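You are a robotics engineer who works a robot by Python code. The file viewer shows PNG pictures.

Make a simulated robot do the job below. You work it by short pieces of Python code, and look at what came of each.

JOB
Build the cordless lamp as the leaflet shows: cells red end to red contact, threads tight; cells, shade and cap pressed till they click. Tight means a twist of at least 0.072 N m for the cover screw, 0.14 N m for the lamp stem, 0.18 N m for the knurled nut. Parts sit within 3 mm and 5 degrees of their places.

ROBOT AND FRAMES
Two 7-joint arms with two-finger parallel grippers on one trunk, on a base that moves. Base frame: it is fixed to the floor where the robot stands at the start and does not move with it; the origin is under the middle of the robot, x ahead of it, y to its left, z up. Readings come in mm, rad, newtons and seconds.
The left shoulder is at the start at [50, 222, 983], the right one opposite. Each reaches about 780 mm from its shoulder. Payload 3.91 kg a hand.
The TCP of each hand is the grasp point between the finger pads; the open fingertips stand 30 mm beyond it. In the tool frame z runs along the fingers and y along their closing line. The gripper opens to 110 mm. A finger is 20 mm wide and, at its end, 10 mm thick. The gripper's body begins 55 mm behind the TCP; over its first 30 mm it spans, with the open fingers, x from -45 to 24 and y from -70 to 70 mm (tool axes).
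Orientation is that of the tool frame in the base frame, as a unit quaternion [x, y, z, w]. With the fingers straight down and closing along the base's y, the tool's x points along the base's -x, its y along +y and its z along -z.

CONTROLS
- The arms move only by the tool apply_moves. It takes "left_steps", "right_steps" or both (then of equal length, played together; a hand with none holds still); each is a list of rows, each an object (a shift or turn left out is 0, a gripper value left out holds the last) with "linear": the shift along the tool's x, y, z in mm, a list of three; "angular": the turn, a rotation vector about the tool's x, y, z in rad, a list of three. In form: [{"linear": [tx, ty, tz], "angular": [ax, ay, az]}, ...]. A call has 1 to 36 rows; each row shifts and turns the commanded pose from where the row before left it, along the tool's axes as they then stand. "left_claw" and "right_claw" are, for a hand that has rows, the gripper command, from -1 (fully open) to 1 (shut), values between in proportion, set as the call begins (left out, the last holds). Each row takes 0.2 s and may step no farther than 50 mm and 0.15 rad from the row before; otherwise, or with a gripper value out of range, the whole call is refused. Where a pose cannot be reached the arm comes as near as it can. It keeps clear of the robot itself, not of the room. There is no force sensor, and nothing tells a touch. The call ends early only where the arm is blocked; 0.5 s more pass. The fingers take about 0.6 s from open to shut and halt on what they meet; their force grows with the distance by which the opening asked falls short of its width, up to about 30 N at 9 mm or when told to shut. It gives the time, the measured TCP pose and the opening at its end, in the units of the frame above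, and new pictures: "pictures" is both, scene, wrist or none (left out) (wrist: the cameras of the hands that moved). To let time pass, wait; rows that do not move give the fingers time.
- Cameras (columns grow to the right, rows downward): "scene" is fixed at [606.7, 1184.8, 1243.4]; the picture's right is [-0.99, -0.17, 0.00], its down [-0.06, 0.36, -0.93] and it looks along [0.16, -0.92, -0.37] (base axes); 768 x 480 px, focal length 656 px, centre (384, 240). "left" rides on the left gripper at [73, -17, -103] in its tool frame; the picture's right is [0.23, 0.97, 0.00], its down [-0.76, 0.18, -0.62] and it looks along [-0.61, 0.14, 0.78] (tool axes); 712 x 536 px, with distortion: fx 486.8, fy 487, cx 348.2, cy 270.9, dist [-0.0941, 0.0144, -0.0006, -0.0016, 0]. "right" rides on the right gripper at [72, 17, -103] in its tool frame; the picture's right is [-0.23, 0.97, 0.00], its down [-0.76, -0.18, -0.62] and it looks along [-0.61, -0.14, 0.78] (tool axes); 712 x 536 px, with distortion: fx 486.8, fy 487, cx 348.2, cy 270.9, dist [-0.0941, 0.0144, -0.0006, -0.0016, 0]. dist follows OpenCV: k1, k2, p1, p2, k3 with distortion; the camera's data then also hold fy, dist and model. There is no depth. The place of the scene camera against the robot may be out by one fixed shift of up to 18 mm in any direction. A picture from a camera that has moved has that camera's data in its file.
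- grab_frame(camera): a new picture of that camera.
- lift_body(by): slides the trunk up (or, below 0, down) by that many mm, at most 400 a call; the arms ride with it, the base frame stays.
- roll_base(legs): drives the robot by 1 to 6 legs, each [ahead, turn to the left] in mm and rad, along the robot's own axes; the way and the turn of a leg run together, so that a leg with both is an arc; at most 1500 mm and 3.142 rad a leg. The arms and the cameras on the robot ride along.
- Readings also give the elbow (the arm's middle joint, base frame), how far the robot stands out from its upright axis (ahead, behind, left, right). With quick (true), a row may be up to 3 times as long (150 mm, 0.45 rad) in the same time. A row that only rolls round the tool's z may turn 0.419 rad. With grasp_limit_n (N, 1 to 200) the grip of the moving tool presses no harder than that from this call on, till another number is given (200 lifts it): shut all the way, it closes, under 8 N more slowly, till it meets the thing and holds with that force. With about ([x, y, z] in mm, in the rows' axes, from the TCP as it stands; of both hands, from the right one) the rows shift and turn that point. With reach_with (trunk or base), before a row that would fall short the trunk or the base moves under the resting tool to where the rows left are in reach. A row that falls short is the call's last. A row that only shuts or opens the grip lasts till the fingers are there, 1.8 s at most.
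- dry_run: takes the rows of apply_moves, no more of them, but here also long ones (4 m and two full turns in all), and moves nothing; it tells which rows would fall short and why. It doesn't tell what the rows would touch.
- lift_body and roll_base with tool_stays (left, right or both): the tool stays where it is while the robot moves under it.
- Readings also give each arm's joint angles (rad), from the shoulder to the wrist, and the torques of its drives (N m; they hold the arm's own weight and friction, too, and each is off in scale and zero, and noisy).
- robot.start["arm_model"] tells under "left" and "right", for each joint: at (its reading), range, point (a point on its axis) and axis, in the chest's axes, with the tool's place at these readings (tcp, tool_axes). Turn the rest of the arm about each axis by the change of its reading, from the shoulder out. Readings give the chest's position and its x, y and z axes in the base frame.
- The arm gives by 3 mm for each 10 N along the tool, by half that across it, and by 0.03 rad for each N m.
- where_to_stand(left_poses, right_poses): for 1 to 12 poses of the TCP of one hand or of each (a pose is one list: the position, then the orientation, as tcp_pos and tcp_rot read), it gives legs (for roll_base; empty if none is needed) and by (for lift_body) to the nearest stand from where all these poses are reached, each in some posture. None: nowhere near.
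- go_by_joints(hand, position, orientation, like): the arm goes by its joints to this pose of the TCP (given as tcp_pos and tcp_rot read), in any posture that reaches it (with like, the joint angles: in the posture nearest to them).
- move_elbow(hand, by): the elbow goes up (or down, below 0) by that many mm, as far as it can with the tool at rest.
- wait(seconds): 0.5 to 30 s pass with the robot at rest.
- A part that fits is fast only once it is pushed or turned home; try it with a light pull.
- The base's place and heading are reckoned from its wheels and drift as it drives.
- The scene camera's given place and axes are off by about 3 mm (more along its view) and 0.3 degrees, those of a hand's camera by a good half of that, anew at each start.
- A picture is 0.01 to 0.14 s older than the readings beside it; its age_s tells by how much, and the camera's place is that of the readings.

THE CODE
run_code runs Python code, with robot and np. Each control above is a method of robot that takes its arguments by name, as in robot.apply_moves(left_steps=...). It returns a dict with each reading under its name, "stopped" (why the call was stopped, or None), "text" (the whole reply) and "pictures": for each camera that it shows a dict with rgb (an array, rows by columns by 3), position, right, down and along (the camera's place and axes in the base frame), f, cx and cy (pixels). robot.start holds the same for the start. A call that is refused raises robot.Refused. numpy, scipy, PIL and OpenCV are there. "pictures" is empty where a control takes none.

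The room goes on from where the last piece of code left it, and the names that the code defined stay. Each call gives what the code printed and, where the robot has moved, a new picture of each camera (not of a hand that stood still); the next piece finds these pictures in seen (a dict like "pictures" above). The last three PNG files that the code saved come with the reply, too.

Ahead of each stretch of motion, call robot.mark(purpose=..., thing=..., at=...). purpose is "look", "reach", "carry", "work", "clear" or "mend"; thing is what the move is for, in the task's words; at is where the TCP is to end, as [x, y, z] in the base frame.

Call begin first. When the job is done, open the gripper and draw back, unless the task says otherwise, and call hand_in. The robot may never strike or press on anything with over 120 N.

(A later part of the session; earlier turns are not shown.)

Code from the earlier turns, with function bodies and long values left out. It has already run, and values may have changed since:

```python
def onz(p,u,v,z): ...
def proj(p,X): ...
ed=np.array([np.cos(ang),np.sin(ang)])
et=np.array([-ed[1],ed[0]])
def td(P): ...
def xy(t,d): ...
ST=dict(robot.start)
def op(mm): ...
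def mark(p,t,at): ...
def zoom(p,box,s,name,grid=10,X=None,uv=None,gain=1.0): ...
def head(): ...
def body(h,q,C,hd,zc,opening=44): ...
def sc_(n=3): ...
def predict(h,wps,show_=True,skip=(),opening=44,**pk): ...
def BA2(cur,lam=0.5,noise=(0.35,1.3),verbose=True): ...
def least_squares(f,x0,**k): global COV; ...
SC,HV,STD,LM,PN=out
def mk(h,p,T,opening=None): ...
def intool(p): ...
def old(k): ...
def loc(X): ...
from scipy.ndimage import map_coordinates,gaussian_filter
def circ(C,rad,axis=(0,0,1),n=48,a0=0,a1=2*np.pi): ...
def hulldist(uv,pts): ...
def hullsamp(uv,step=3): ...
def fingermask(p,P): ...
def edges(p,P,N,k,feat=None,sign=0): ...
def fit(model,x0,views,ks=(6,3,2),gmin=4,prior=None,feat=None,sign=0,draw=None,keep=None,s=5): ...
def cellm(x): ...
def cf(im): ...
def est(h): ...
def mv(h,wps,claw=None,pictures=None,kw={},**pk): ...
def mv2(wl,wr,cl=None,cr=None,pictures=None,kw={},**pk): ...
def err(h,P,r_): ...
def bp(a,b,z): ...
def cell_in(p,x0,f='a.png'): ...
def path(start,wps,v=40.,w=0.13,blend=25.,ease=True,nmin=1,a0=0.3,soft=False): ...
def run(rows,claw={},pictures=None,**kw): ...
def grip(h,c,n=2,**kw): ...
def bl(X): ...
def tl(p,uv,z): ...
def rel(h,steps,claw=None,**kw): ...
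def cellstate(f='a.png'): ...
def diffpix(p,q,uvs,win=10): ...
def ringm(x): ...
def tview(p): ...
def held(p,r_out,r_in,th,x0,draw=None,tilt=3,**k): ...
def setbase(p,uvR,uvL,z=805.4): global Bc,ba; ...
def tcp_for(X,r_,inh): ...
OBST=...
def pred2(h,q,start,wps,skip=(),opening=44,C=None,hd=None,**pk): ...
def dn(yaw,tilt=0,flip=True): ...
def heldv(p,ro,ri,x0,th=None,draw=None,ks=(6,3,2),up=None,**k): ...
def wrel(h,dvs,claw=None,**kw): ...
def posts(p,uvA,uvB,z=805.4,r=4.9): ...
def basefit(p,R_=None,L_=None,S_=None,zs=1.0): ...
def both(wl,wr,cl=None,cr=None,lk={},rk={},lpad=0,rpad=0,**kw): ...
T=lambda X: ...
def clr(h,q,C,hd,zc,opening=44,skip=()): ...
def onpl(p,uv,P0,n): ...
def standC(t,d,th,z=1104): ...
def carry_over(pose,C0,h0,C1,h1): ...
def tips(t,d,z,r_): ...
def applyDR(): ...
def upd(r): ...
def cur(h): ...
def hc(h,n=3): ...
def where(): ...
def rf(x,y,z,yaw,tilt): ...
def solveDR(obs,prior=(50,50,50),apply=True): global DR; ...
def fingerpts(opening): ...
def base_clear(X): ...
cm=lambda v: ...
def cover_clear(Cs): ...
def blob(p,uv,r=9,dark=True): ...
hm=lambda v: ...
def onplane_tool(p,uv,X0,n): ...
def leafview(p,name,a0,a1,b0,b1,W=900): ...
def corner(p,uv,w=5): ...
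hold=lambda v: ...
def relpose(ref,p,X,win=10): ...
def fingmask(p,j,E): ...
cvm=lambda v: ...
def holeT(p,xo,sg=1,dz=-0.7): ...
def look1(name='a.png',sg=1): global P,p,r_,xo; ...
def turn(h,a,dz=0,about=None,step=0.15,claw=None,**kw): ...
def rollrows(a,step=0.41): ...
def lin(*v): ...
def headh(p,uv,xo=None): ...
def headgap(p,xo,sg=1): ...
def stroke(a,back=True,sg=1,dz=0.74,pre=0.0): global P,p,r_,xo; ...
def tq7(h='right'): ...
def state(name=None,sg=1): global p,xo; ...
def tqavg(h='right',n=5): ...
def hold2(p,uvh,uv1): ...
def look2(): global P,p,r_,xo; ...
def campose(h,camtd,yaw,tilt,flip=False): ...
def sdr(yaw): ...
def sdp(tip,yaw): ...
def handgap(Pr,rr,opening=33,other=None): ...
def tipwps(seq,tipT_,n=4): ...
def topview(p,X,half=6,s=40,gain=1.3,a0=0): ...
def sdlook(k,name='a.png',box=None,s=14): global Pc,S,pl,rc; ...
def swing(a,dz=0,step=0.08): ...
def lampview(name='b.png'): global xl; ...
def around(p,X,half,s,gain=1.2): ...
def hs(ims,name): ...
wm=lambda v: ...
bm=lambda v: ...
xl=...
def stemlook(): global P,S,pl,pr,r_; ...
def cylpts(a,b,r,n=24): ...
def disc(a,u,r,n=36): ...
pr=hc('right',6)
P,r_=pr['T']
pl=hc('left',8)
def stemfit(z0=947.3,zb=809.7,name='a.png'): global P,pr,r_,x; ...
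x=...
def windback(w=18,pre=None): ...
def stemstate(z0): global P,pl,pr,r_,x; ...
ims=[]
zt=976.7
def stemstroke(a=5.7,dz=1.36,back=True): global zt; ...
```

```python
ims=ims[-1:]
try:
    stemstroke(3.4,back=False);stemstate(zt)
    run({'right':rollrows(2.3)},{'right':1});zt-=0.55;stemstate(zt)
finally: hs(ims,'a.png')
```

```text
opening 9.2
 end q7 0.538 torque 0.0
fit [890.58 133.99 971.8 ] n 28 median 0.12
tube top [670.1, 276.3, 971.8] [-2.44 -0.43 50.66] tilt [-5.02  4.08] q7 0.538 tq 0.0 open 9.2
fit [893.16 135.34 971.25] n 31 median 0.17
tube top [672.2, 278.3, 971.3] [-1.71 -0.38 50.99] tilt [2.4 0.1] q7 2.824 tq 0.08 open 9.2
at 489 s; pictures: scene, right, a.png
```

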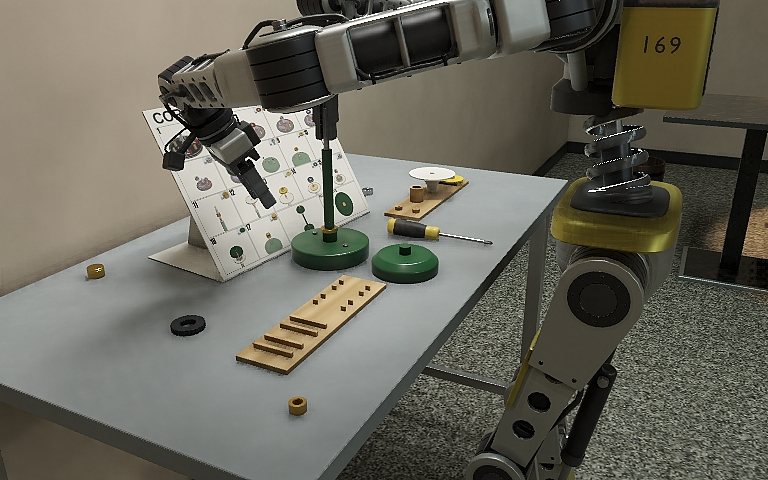

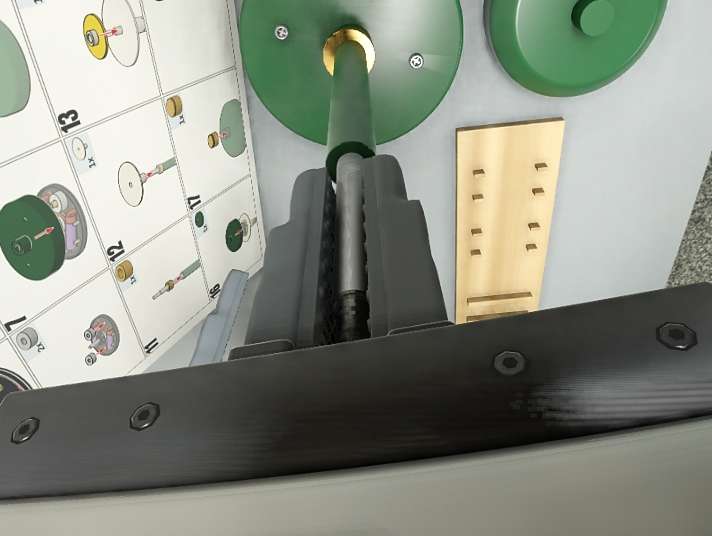

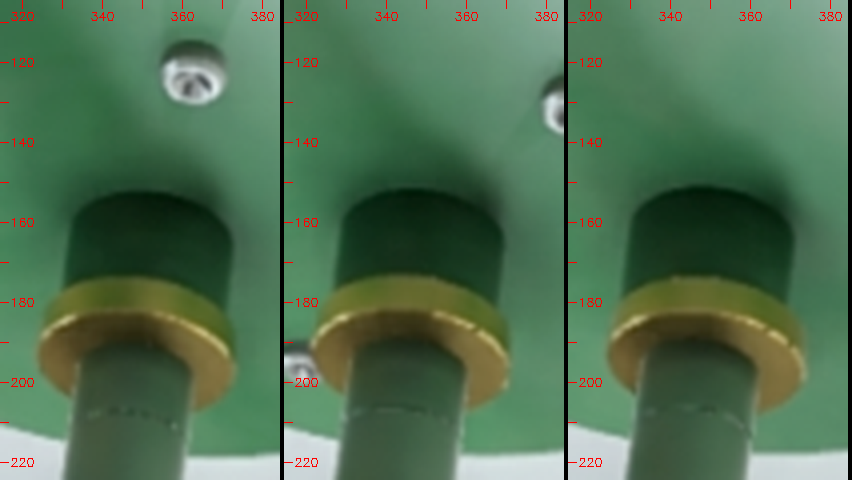

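```python
pl=hc('left',20);S=sc_(20)
wt_=fit(lambda v:[np.vstack([circ([v[0],v[1],826.7],14.7),circ([v[0],v[1],832.7],14.7)])],xl,[pl],ks=(5,3,2),keep=lambda p,j,E:E[:,1]<200);print(td(wt_))
zoom(pl,(315,168,380,218),15,'a.png',gain=1.3,X=np.vstack([circ(np.r_[wt_,832.7],9.03,n=24),circ(np.r_[wt_,832.7],14.7,n=24)]));zoom(S,(310,205,350,250),20,'b.png',gain=1.4)
xo=fit(cvm,np.r_[wt_,810.1],[pr],ks=(8,4,2),keep=lambda p,j,E:fingmask(p,j,E)&(E[:,1]>8));print(td(xo),xo[2])
```

```text
fit [891.43 131.73] n 42 median 0.15
[668.22 277.74]
fit [892.34 134.8  809.59] n 183 median 0.1
[671.42 277.68] 809.5907004951782
at 489 s; pictures: a.png, b.png
```

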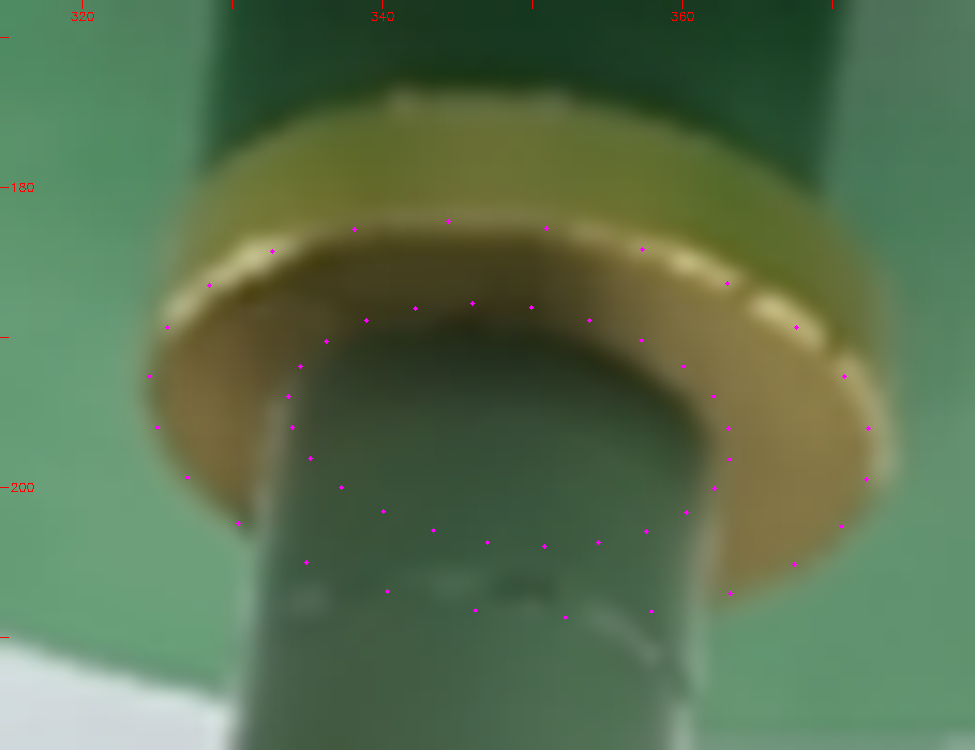

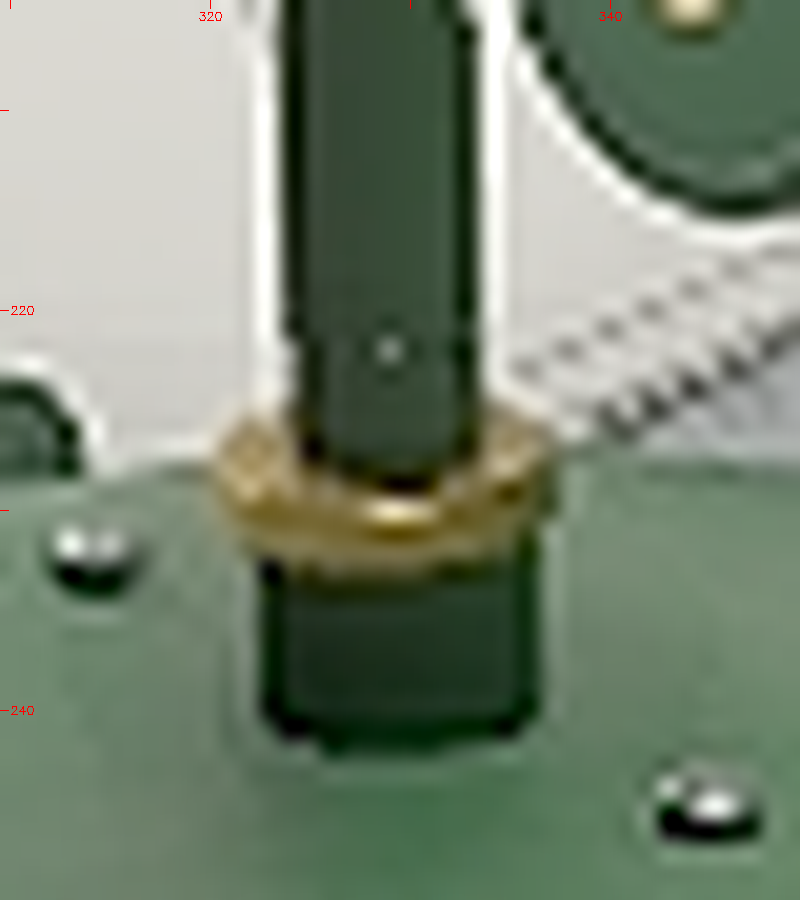

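```python
ims=[];windback();t=stemstate(zt)
xo=fit(cvm,xo,[pr],ks=(8,4,2),keep=lambda p,j,E:fingmask(p,j,E)&(E[:,1]>8));print(td(xo),xo[2],r_.inv().apply(xo-P))
```

```text
opening 18.0
fit [893.79 134.38 971.26] n 40 median 0.15
tube top [671.5, 279.2, 971.3] [-1.04  0.81 50.75] tilt [-0.96 -0.46] q7 -2.864 tq 0.01 open 18.0
fit [891.89 134.06 809.59] n 182 median 0.11
[670.58 277.47] 809.5862578505222 [  0.38   1.85 212.43]
at 493 s; pictures: scene, right
```

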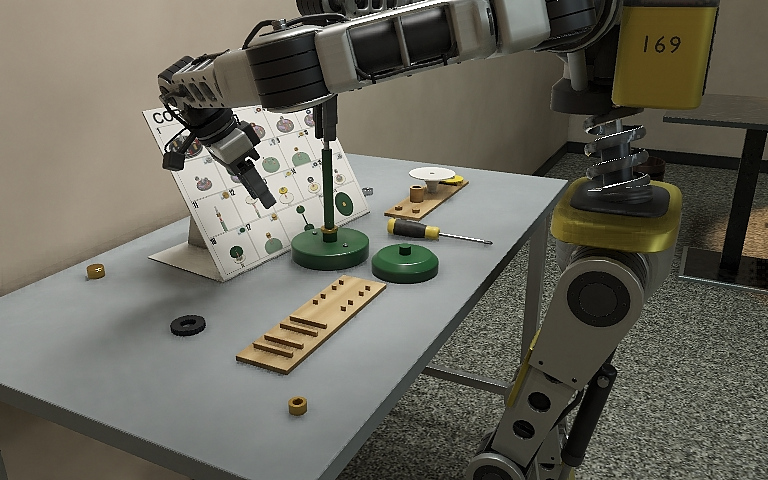

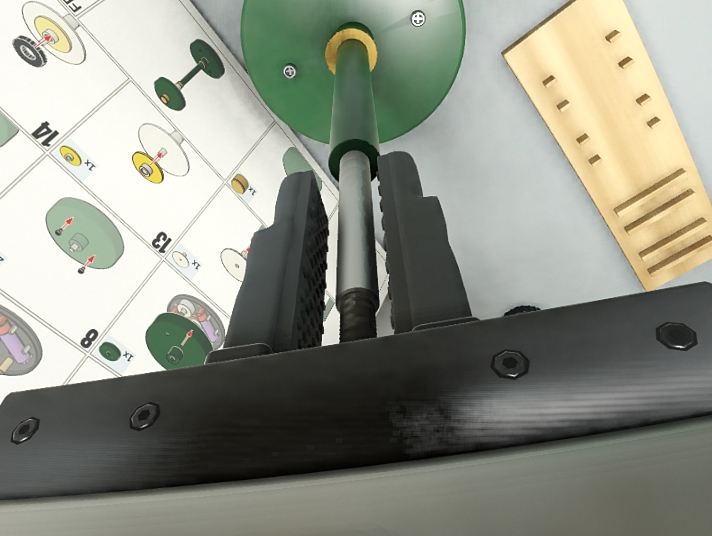

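```python
def baseang(p):
    """direction of the screw pair, degrees, from the bright heads"""
    g=p['rgb'].astype(float);m=g.min(2);th=np.radians(np.arange(0,180,0.5));sc=np.zeros(len(th));m=gaussian_filter(m-0.5*g[...,1],1.5)
    for sg in (1,-1):
        X=np.c_[xo[0]+sg*42.25*np.cos(th),xo[1]+sg*42.25*np.sin(th),np.full(len(th),813.9)];uv=proj(p,X);X2=np.c_[xo[0]+sg*54*np.cos(th),xo[1]+sg*54*np.sin(th),np.full(len(th),810)];uv2=proj(p,X2)
        sc+=np.clip(map_coordinates(m,uv.T[::-1],order=1,mode='nearest')-map_coordinates(m,uv2.T[::-1],order=1,mode='nearest'),-5,60)
    return np.degrees(th[np.argmax(gaussian_filter(sc,4,mode='wrap'))])
print('base',baseang(pr),baseang(pl))
mark('work','lamp stem',P-[0,0,4])
rel('right',[[-1.0,0.9,0]],claw=op(18));grip('right',1,n=2);tq0=ST['right_joint torques']
run({'right':[lin(0,0,2),lin(0,0,2)]+rollrows(1.2,step=0.3)},{'right':1});print(tq0,ST['right_joint torques'])
t=stemstate(zt);print('base',baseang(pr),baseang(pl))
hs([zoom(pl,(315,168,380,218),12,None,gain=1.3),zoom(pr,(310,230,400,350),6,None,gain=1.8)],'a.png')
```

```text
base 144.0 143.5
opening 9.3
[13.16, -0.1, 5.16, -0.58, 0.15, 0.01, -0.05] [10.64, -1.09, 3.86, 0.08, 0.33, -0.6, 0.09]
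fit [892.61 134.96 971.26] n 36 median 0.2
tube top [671.7, 277.9, 971.3] [ 0.72 -0.34 48.34] tilt [9.88 1.84] q7 -1.669 tq 0.09 open 9.4
base 106.5 142.0
at 496 s; pictures: scene, right, a.png
```

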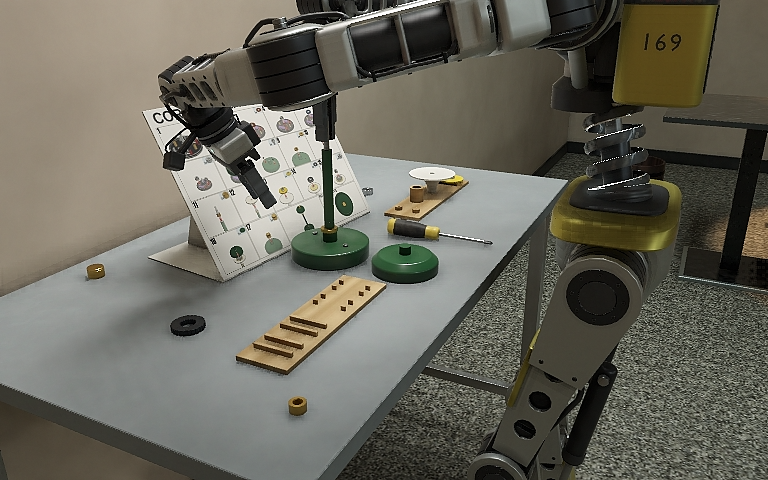

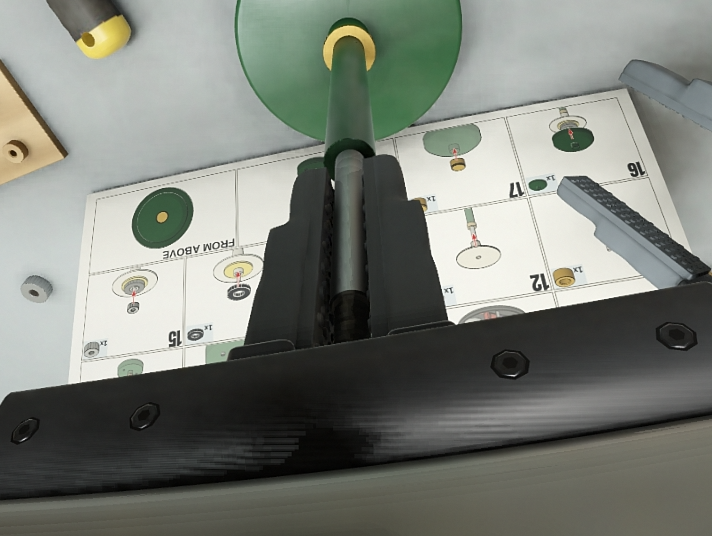

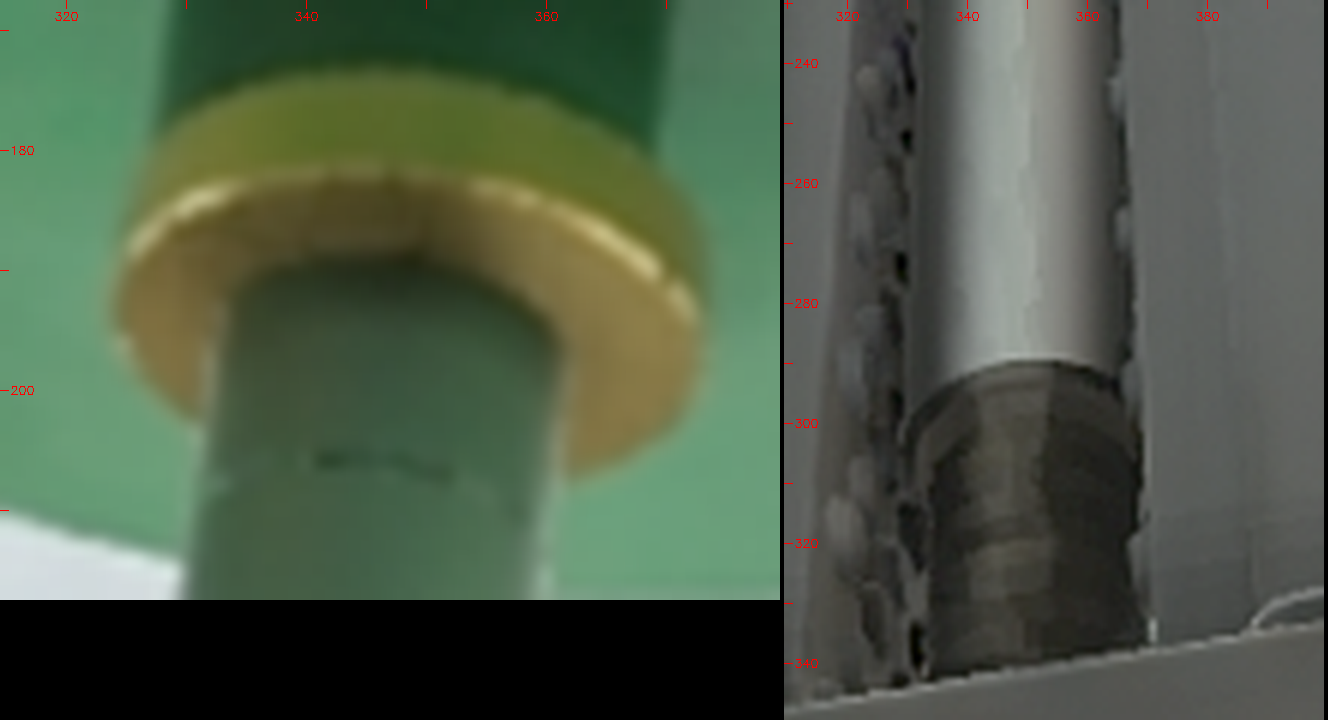

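```python
Ax=xy(671.3,278.3);zt=971.3
gp=np.array([0,0,22.]);P,r_=cur('right');zg0=(P+r_.apply(gp))[2];print(zg0)
def stp(z,yaw,tilt): r=dn(yaw,tilt);return (np.r_[Ax,z]-r.apply(gp),r)
wr=[stp(zg0,2.6,0.17),stp(zg0,2.2,0.34),stp(zg0-2,1.85,0.5),stp(zt-16,1.5,0.52)]
q=predict('right',wr,opening=34,skip=('base',),blend=4)
print(pred2('right',q,wr[-1],[stp(zt-16,y,0.52) for y in (1.2,0.9,0.6,0.3)],opening=18))
for a,b in path((P,r_),wr,blend=4): print(b.inv().apply(np.r_[Ax,zt+90.5]-a).round(0),end=' ')
PL,rL=cur('left');uL=np.r_[np.sin(1.0)*et+np.cos(1.0)*ed,0];rL2=dn(-2.15,0.5,False)
tipL=np.r_[xy(670.6,277.5),809.7]+uL*44;GL=tipL-rL2.apply([10,0,30.5]);print('\n',T(GL),T(PL))
qL=predict('left',[(GL+[0,0,25],rL2),(GL,rL2)],opening=48,skip=('cover',))
hl=body('left',qL,np.array(ST['chest position'])[:2],head(),ST['chest position'][2],48)
print([round(handgap(*stp(zt-16,y,0.52),20)) for y in (1.5,1.2,0.9,0.6,0.3)],[round(handgap(*w,34)) for w in wr],np.min(np.linalg.norm(hl[0][:,:2]-Ax,axis=1)-hl[1]))
```

```text
997.5996673703636
q end [ 1.2   0.33 -1.36  1.66 -1.81  1.17 -0.22] min [ 1.2   0.   -1.49  1.26 -1.81  1.17 -1.64] max [ 1.49  0.33 -1.3   1.66 -1.52  1.63 -0.22] err 0.0 swivel 1.88 {'leaf': 118, 'wall': 305, 'white': 228, 'shade': 130, 'cover': 134, 'nut': 322, 'cap': 383, 'ring': 328, 'sleeve': 449, 'handle': 189, 'fin': 178}
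(array([ 1.13,  0.13, -1.4 ,  1.8 , -2.49,  1.62,  1.26]), {'leaf': 125, 'wall': 335, 'white': 213, 'shade': 134, 'cover': 134, 'nut': 304, 'base': 100, 'cap': 389, 'ring': 317, 'sleeve': 438, 'handle': 182, 'fin': 195}, np.float64(0.0005780892174860983), array([1.77, 0.53, 1.16, 0.67, 0.38, 0.39, 1.74]))
[  0.  -0. -42.] [  2.   0. -42.] [  5.   0. -42.] [  8.   0. -42.] [ 11.   0. -41.] [ 14.   1. -41.] [ 17.   1. -40.] [ 20.   0. -39.] [ 23.   0. -38.] [ 27.   1. -38.] [ 30.   0. -37.] [ 35.   0. -42.] [ 42.   0. -54.] [ 48.   0. -63.] [ 52.   0. -69.] [ 53.  -0. -70.] 
 [712.5, 304.5, 841.3] [791.6, 338.6, 935.7]
q end [ 1.13  0.51 -1.53  1.17  1.8  -1.26 -1.64] min [ 1.13  0.51 -1.53  1.17  1.8  -1.46 -1.71] max [ 1.27  0.63 -1.47  1.23  1.88 -1.26 -1.61] err 0.0 swivel 1.64 {'leaf': 30, 'wall': 241, 'white': 375, 'shade': 77, 'nut': 351, 'base': 32, 'cap': 228, 'ring': 160, 'sleeve': 279, 'handle': 168, 'fin': 87}
[36, 38, 40, 36, 37] [50, 49, 50, 31] 44.49069864092175
at 496 s; pictures: none, as the robot has not moved
```

```python
mark('reach','lamp stem',wr[-1][0])
grip('right',op(34),n=2)
both([(GL+[0,0,28],rL2),(GL+[0,0,2.5],rL2)],wr,None,op(34),lk=dict(v=25,blend=12),rk=dict(blend=4))
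tqL=ST['left_joint torques'];print(T(cur('left')[0]),tqL)
pr=hc('right',6);P,r_=pr['T'];pl=hc('left',6);S=sc_(6)
zoom(pr,(240,100,470,340),4,'a.png',gain=1.4,X=np.vstack([circ(np.r_[Ax,zt],9.03,n=16),circ(np.r_[Ax,zt+70.5],5,n=12)]));zoom(S,(270,100,400,275),5,'b.png',gain=1.3)
```

```text
opening 34.4
rows 8 16
[712.9, 304.1, 842.7] [11.69, -0.02, 4.18, 1.63, 0.21, -0.08, 0.16]
at 500 s; pictures: scene, right, left, a.png, b.png
```

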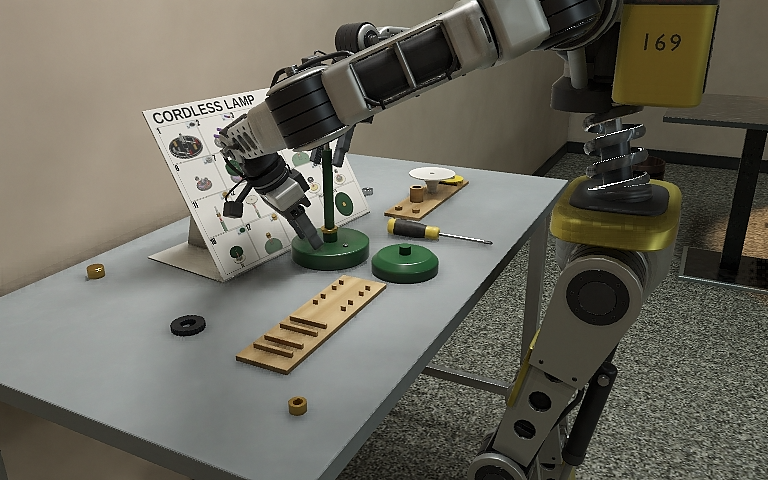

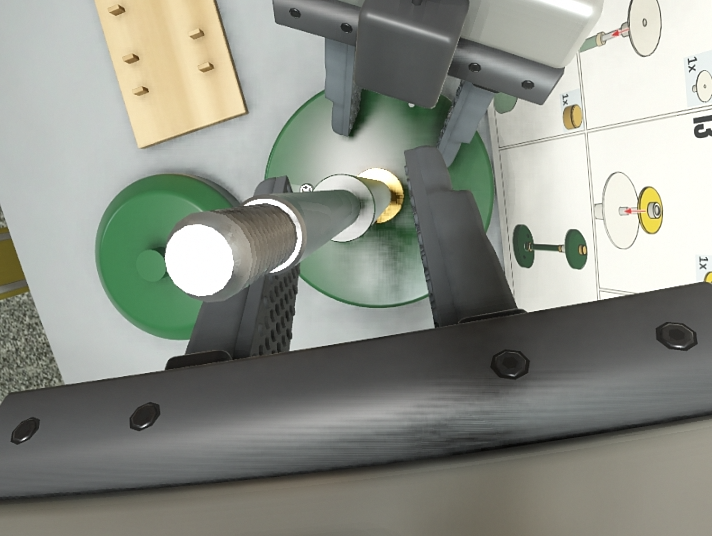

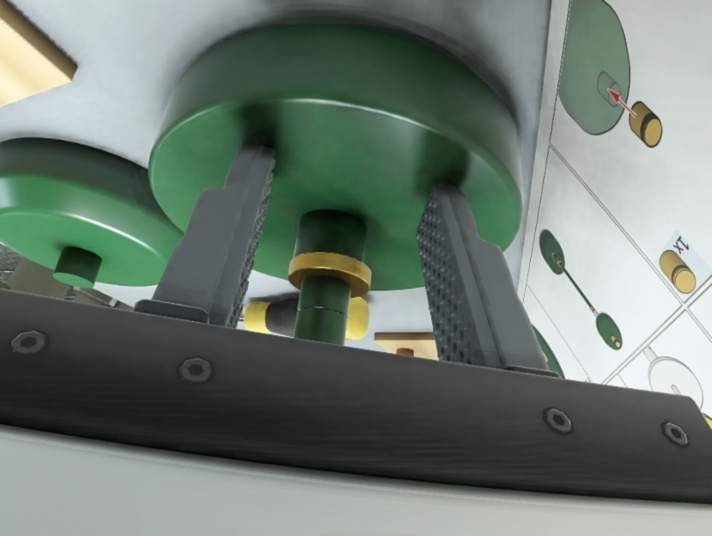

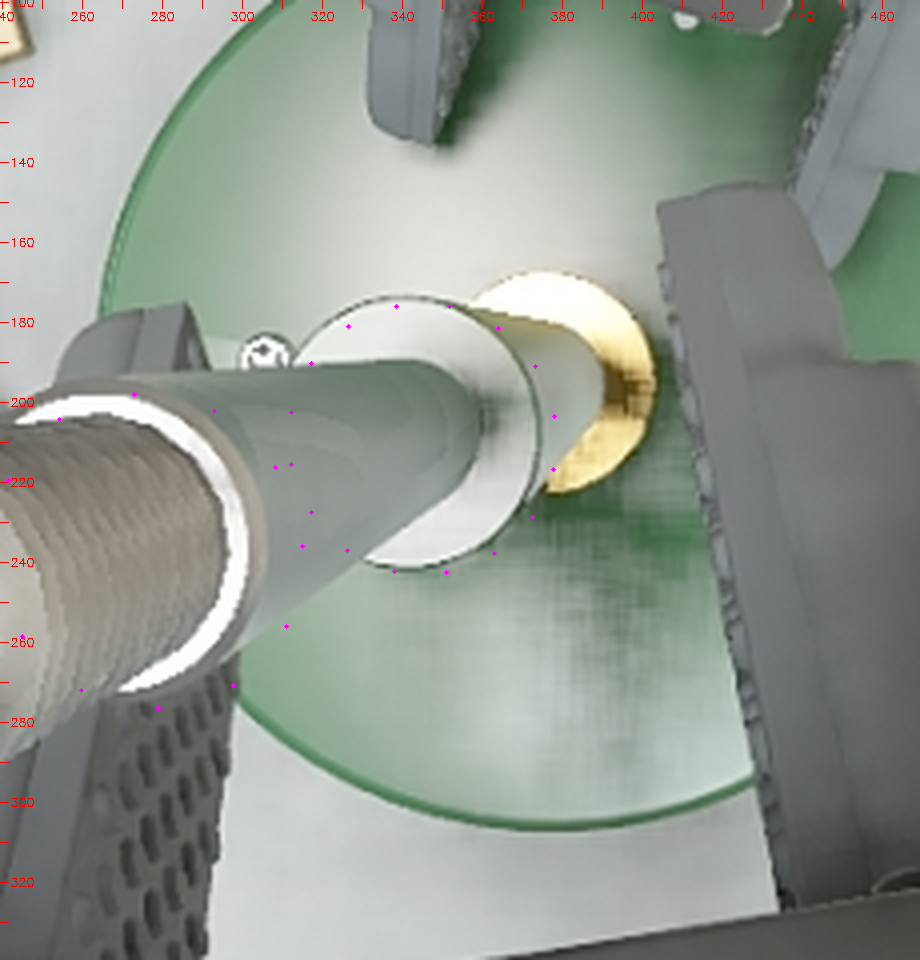

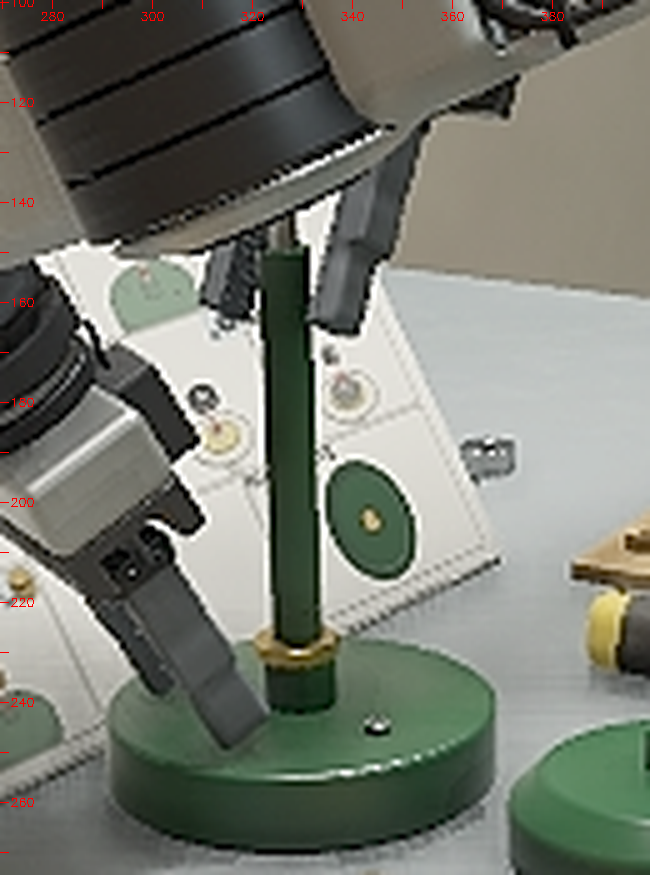

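```python
mark('work','lamp base',GL-[0,0,5])
wrel('left',[[0,0,-2.5],[0,0,-2.5],[0,0,-1.8]]);print(T(cur('left')[0]),tqL,ST['left_joint torques'])
pr=hc('right',6);P,r_=pr['T'];pl=hc('left',8)
x=fit(lambda v:[circ(v[:3],9.03)],onz(pr,340.5,207.5,zt),[pr],ks=(6,3,2),keep=lambda p,j,E:(E[:,0]>335)|(E[:,1]<186),prior=[5,5,1]);g_=r_.inv().apply(x-[0,0,16]-P);print(T(x),g_)
zoom(pl,(270,190,400,330),7,'a.png',gain=1.4)
```

```text
[712.6, 304.3, 842.0] [11.69, -0.02, 4.18, 1.63, 0.21, -0.08, 0.16] [7.48, 0.06, 2.22, 0.71, -0.51, 0.68, 0.16]
fit [892.19 134.43 969.64] n 74 median 0.11
[671.0, 277.7, 969.6] [-2.39 -0.28 25.12]
at 501 s; pictures: scene, a.png
```

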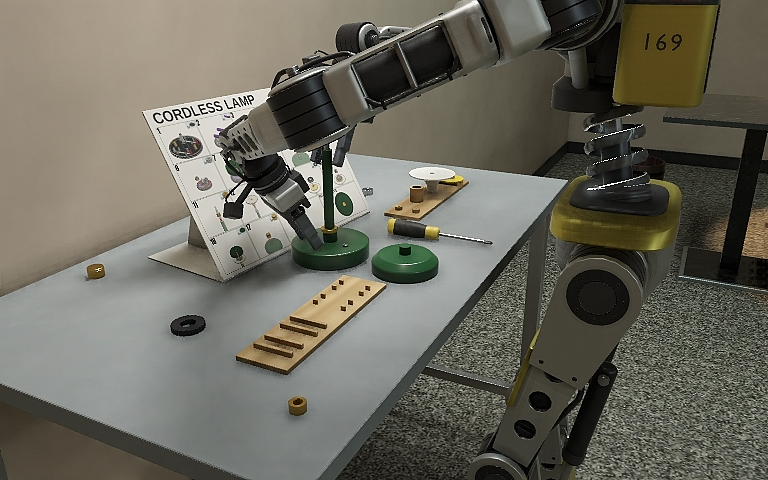

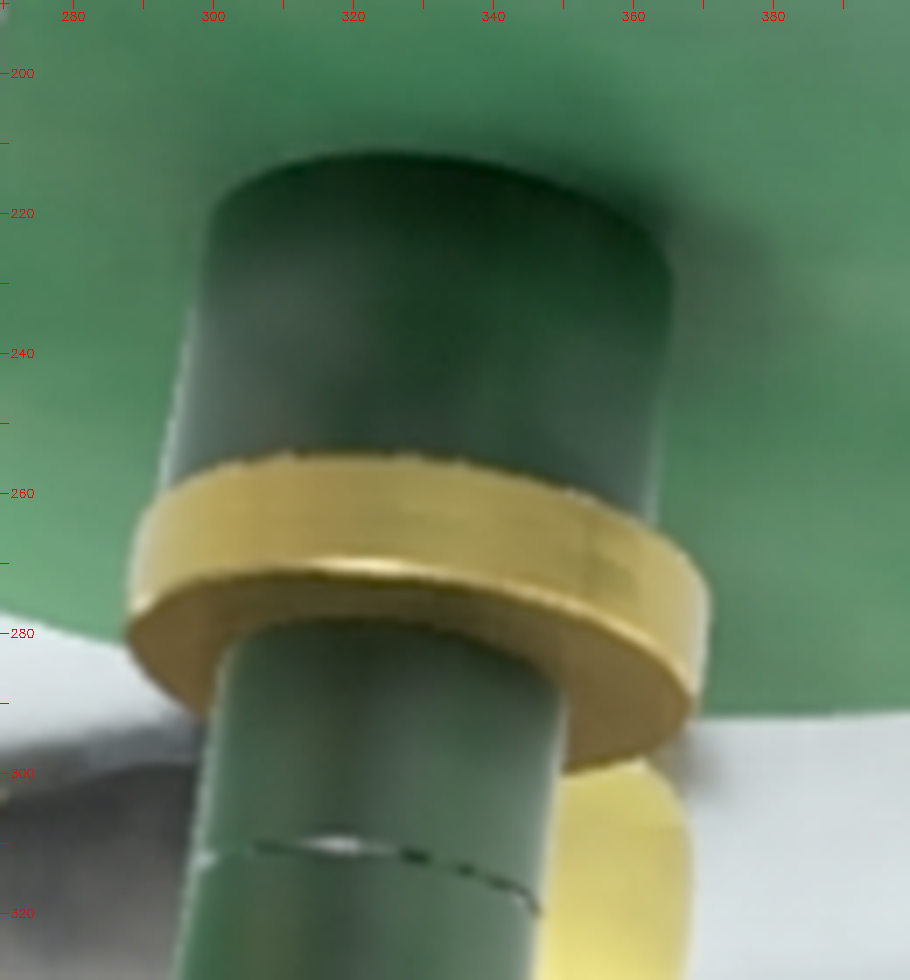

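```python
def twist(h,a,about,step=0.1,dz=0):
    Pc,rc=cur(h);ax=rc.inv().apply([0,0,-1]);n=int(np.ceil(abs(a)/step));w_=np.r_[0.5,np.ones(n-1),0.5];w_=w_/w_.sum()*a
    run({h:([{'linear':list(map(float,ax*dz))}] if dz else [])+[{'angular':list(map(float,ax*k))} for k in w_]},{h:1},about=list(map(float,about)))
mark('work','lamp stem',stp(zt-16,0.9,0.52)[0])
grip('right',1,n=2);t0_=ST['right_joint torques'];pA_=hc('right',5);plA=hc('left',5)
twist('right',0.6,g_,step=0.12);print(t0_,ST['right_joint torques'],ST['right_opening'],ST['left_joint torques'])
pr=hc('right',5);pl=hc('left',5)
hs([zoom(q_,(150,160,420,320),3,None,gain=1.0) for q_ in (pA_,pr)],'a.png');hs([zoom(q_,(270,190,400,330),5,None,gain=1.4) for q_ in (plA,pl)],'b.png')
```

```text
opening 17.0
[12.38, -0.14, 5.67, 1.13, 0.21, -0.17, -0.01] [11.73, -1.23, 6.62, 0.97, -0.06, -0.95, 0.19] 16.6 [8.05, -0.17, 2.03, 0.35, -0.39, 0.31, 0.19]
at 504 s; pictures: scene, right, a.png, b.png
```

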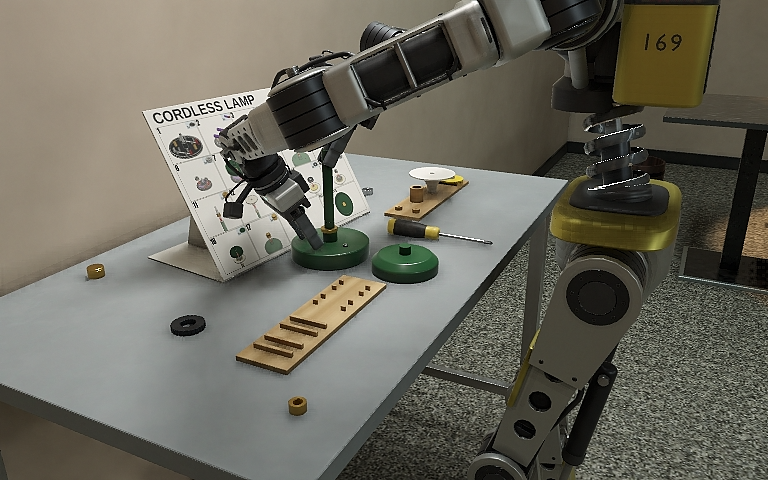

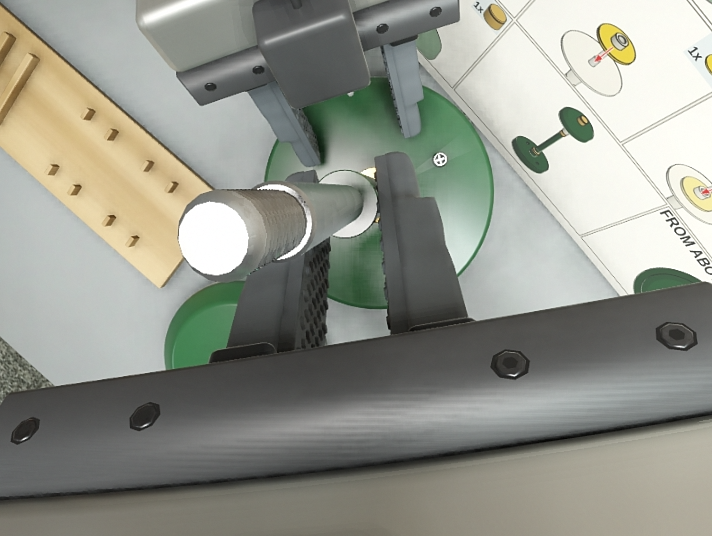

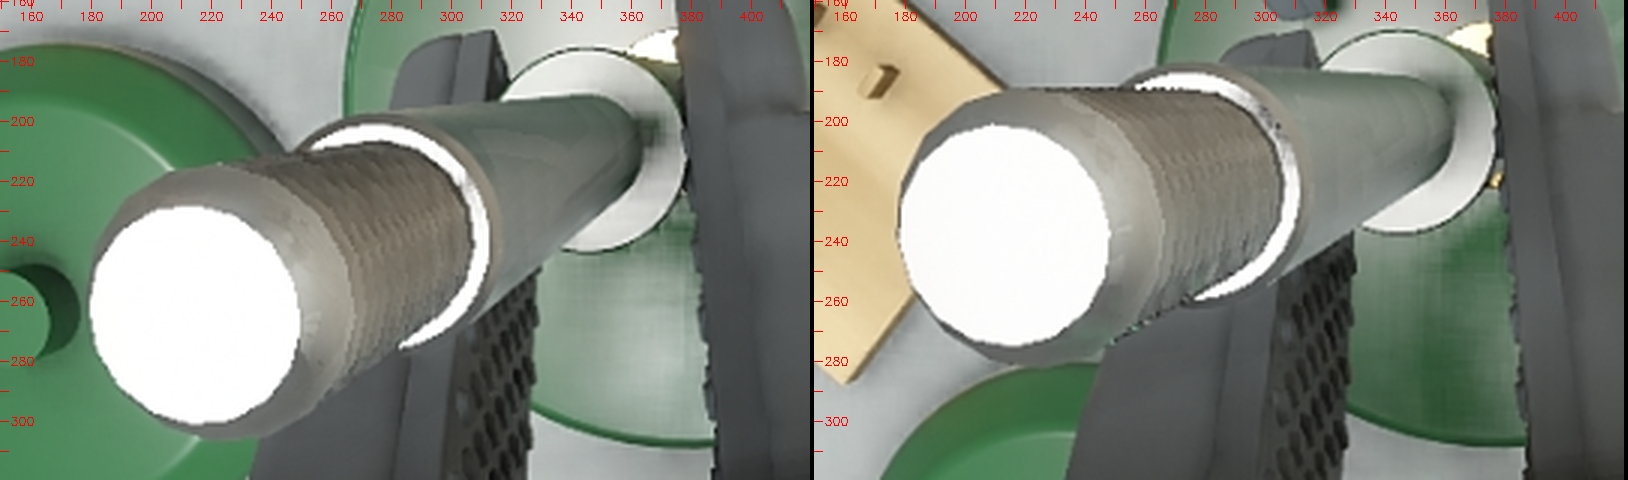

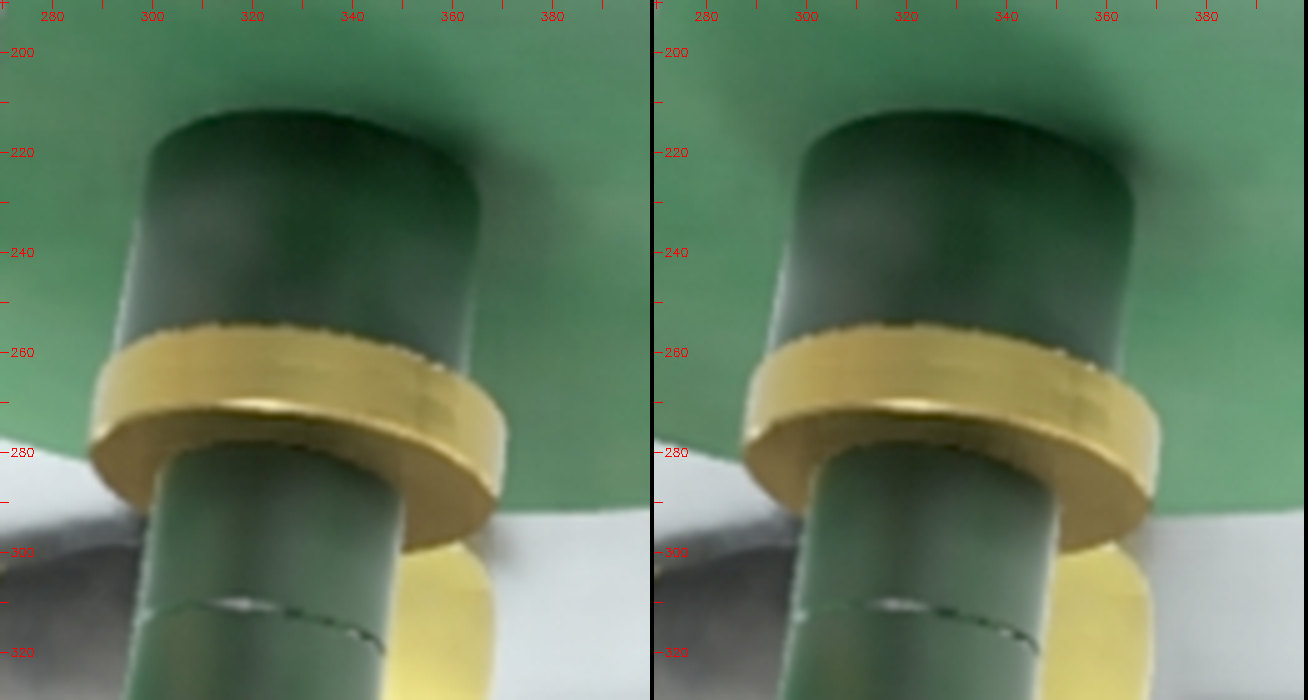

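```python
P,r_=pr['T'];x=fit(lambda v:[circ(v[:3],9.03)],onz(pr,343,203.5,970),[pr],ks=(4,2),keep=lambda p,j,E:((E[:,0]>335)&(E[:,0]<372))|(E[:,1]<180),prior=[5,5,1]);g_=r_.inv().apply(x-[0,0,16]-P);print(T(x),g_)
twist('right',0.25,g_,step=0.12);print(ST['right_joint torques'],ST['right_opening']);tqavg(n=3)
pr2=hc('right',5);hs([zoom(q_,(150,160,420,320),3,None,gain=1.0) for q_ in (pr,pr2)],'a.png')
```

```text
fit [893.02 134.28 968.92] n 48 median 0.1
[671.1, 278.5, 968.9] [-1.37 -0.64 25.37]
[10.84, -1.1, 4.92, 1.0, -0.18, -0.06, 0.17] 16.5
[0.06, 0.04, 0.02] 0.04
at 506 s; pictures: scene, right, a.png
```

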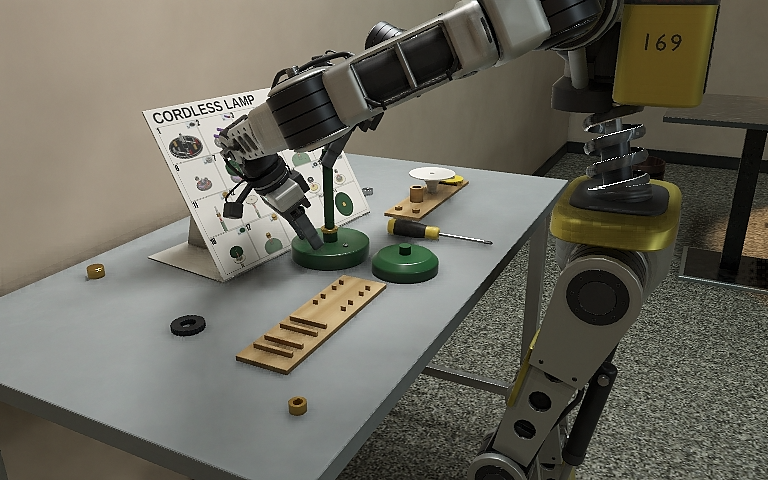

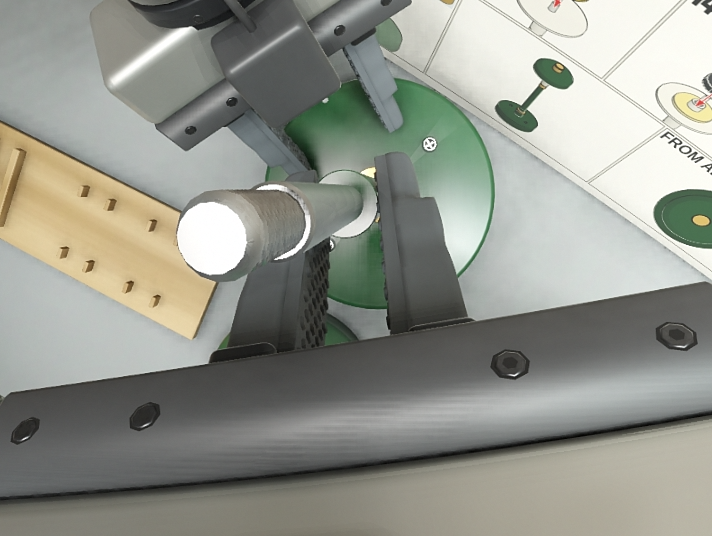

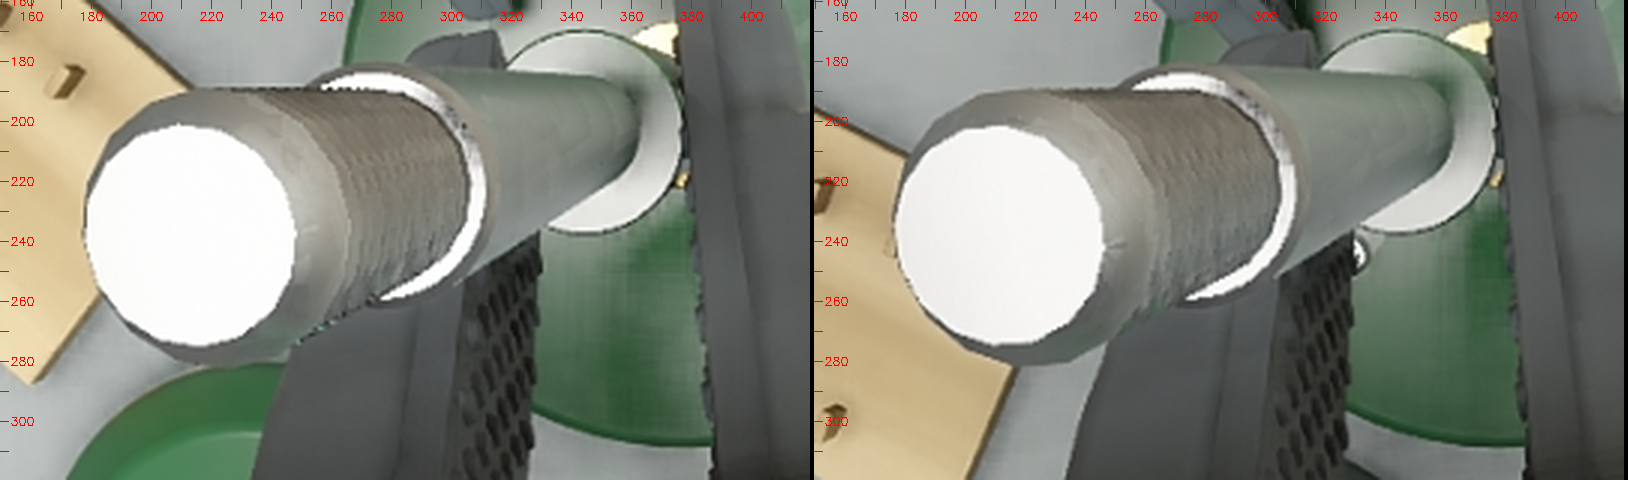

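```python
Ax=xy(671,278.3);zt=970.0;ZTOP=zt+90.5
OBST['stem']=(671,278.3,9,1061);OBST['cover']=(670.7,277.7,70,809);OBST.pop('base',None);OBST['handle']=(523,215,17,812)
print({k:T(LM[k]) for k in ('sleeve','white','yellow','ring','nut','cap','shadetop')})
qL0=np.array(ST['left_joint angles']);sL=cur('left');Sl=np.r_[xy(1079,75),792.]
def gpose(X,yaw,tilt,gp): r=dn(yaw,tilt);return (np.array(X)-r.apply(gp),r)
for y1,y2 in ((0.6,0.0),(0.3,-0.3),(1.0,0.4),(4.0,5.2),(5.0,5.3),(5.6,5.3)):
    g=gpose(Sl-[0,0,6],y1,0.5,[-2,0,28]);mid=[]
    if y1>3: mid=[(np.r_[xy(900,200),930],dn((1+y1)/2,0.0))]
    q,w1,e1,m1=pred2('left',qL0,sL,[(sL[0]+[0,0,45]+40*np.r_[et,0],sL[1])]+mid+[(g[0]+[0,0,55],g[1]),g],opening=45,skip=('sleeve','cover'));print(y1,q,round(e1,1),m1.min().round(2),{k:v for k,v in w1.items() if v<50})
    t_=gpose(np.r_[Ax,1075],y2,0.5,[-2,0,28]);t2=gpose(np.r_[Ax,978],y2,0.5,[-2,0,28])
    q2,w2,e2,m2=pred2('left',q,g,[(g[0]+[0,0,60],g[1]),(t_[0]+[0,0,15]+60*np.r_[et,0],t_[1]),t_],opening=22,skip=('sleeve','stem'));q3,w3,e3,m3=pred2('left',q2,t_,[t2],opening=22,skip=('stem',));print('   ',y2,q2,round(e2,1),m2.min().round(2),{k:v for k,v in w2.items() if v<50},q3,round(e3,1))
```

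```text
{'sleeve': [1079.4, 74.5, 790.2], 'white': [260.8, 254.8, 832.0], 'yellow': [173.8, 242.4, 809.1], 'ring': [988.4, 321.2, 785.8], 'nut': [315.1, 392.1, 791.5], 'cap': [919.5, 583.3, 794.4], 'shadetop': [668.0, 132.9, 823.6]}
0.6 [ 0.99  1.7  -2.09  2.07  0.04 -0.65 -1.17] 0.0 0.27 {'leaf': 38, 'stem': 36}
    0.0 [-0.95  2.52  1.15  2.2   1.44 -1.21 -1.59] 37.4 0.0 {} [-0.95  2.52  0.87  2.29  1.2  -1.01 -1.44] 74.5
0.3 [ 1.22  1.79 -2.29  2.01  0.02 -0.41 -1.49] 0.0 0.27 {'leaf': 38, 'stem': 36}
    -0.3 [-1.08  2.52  1.24  2.15  1.4  -1.14 -1.88] 6.2 0.0 {} [-1.12  2.55  0.95  2.2   1.11 -0.92 -1.69] 22.7
1.0 [ 0.92  1.6  -1.96  2.1   0.25 -0.93 -0.92] 0.0 0.26 {'leaf': 39, 'stem': 36}
    0.4 [ 1.47  0.37 -1.29  2.01  1.08 -2.   -1.32] 6.6 0.0 {} [ 1.3   0.4  -1.46  2.01  0.87 -1.85 -1.28] 0.0
4.0 [ 0.98  1.4  -1.75  1.31  2.02 -1.23  0.51] 0.0 0.46 {'leaf': 39, 'stem': 36}
    5.2 [ 2.4   0.57 -2.41  2.01  2.22 -0.57  2.96] 0.6 0.01 {} [ 2.2   0.48 -2.53  1.97  2.07 -0.35  3.  ] 13.8
5.0 [ 1.01  1.61 -1.95  1.46  2.5  -0.79  1.  ] 0.0 0.36 {'leaf': 39, 'stem': 36}
    5.3 [ 1.31  1.13 -1.23  2.01  1.65 -1.21  2.94] 124.2 0.07 {} [ 1.31  1.13 -1.23  2.01  1.65 -1.21  2.94] 132.6
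5.6 [ 1.23  1.76 -2.22  1.67  2.55 -0.42  1.42] 0.0 0.31 {'leaf': 39, 'stem': 36}
    5.3 [ 1.1   1.29 -1.09  2.22  1.56 -1.15  2.99] 148.9 0.01 {} [ 1.1   1.29 -1.09  2.21  1.56 -1.15  2.99] 142.1
at 506 s; pictures: none, as the robot has not moved
```

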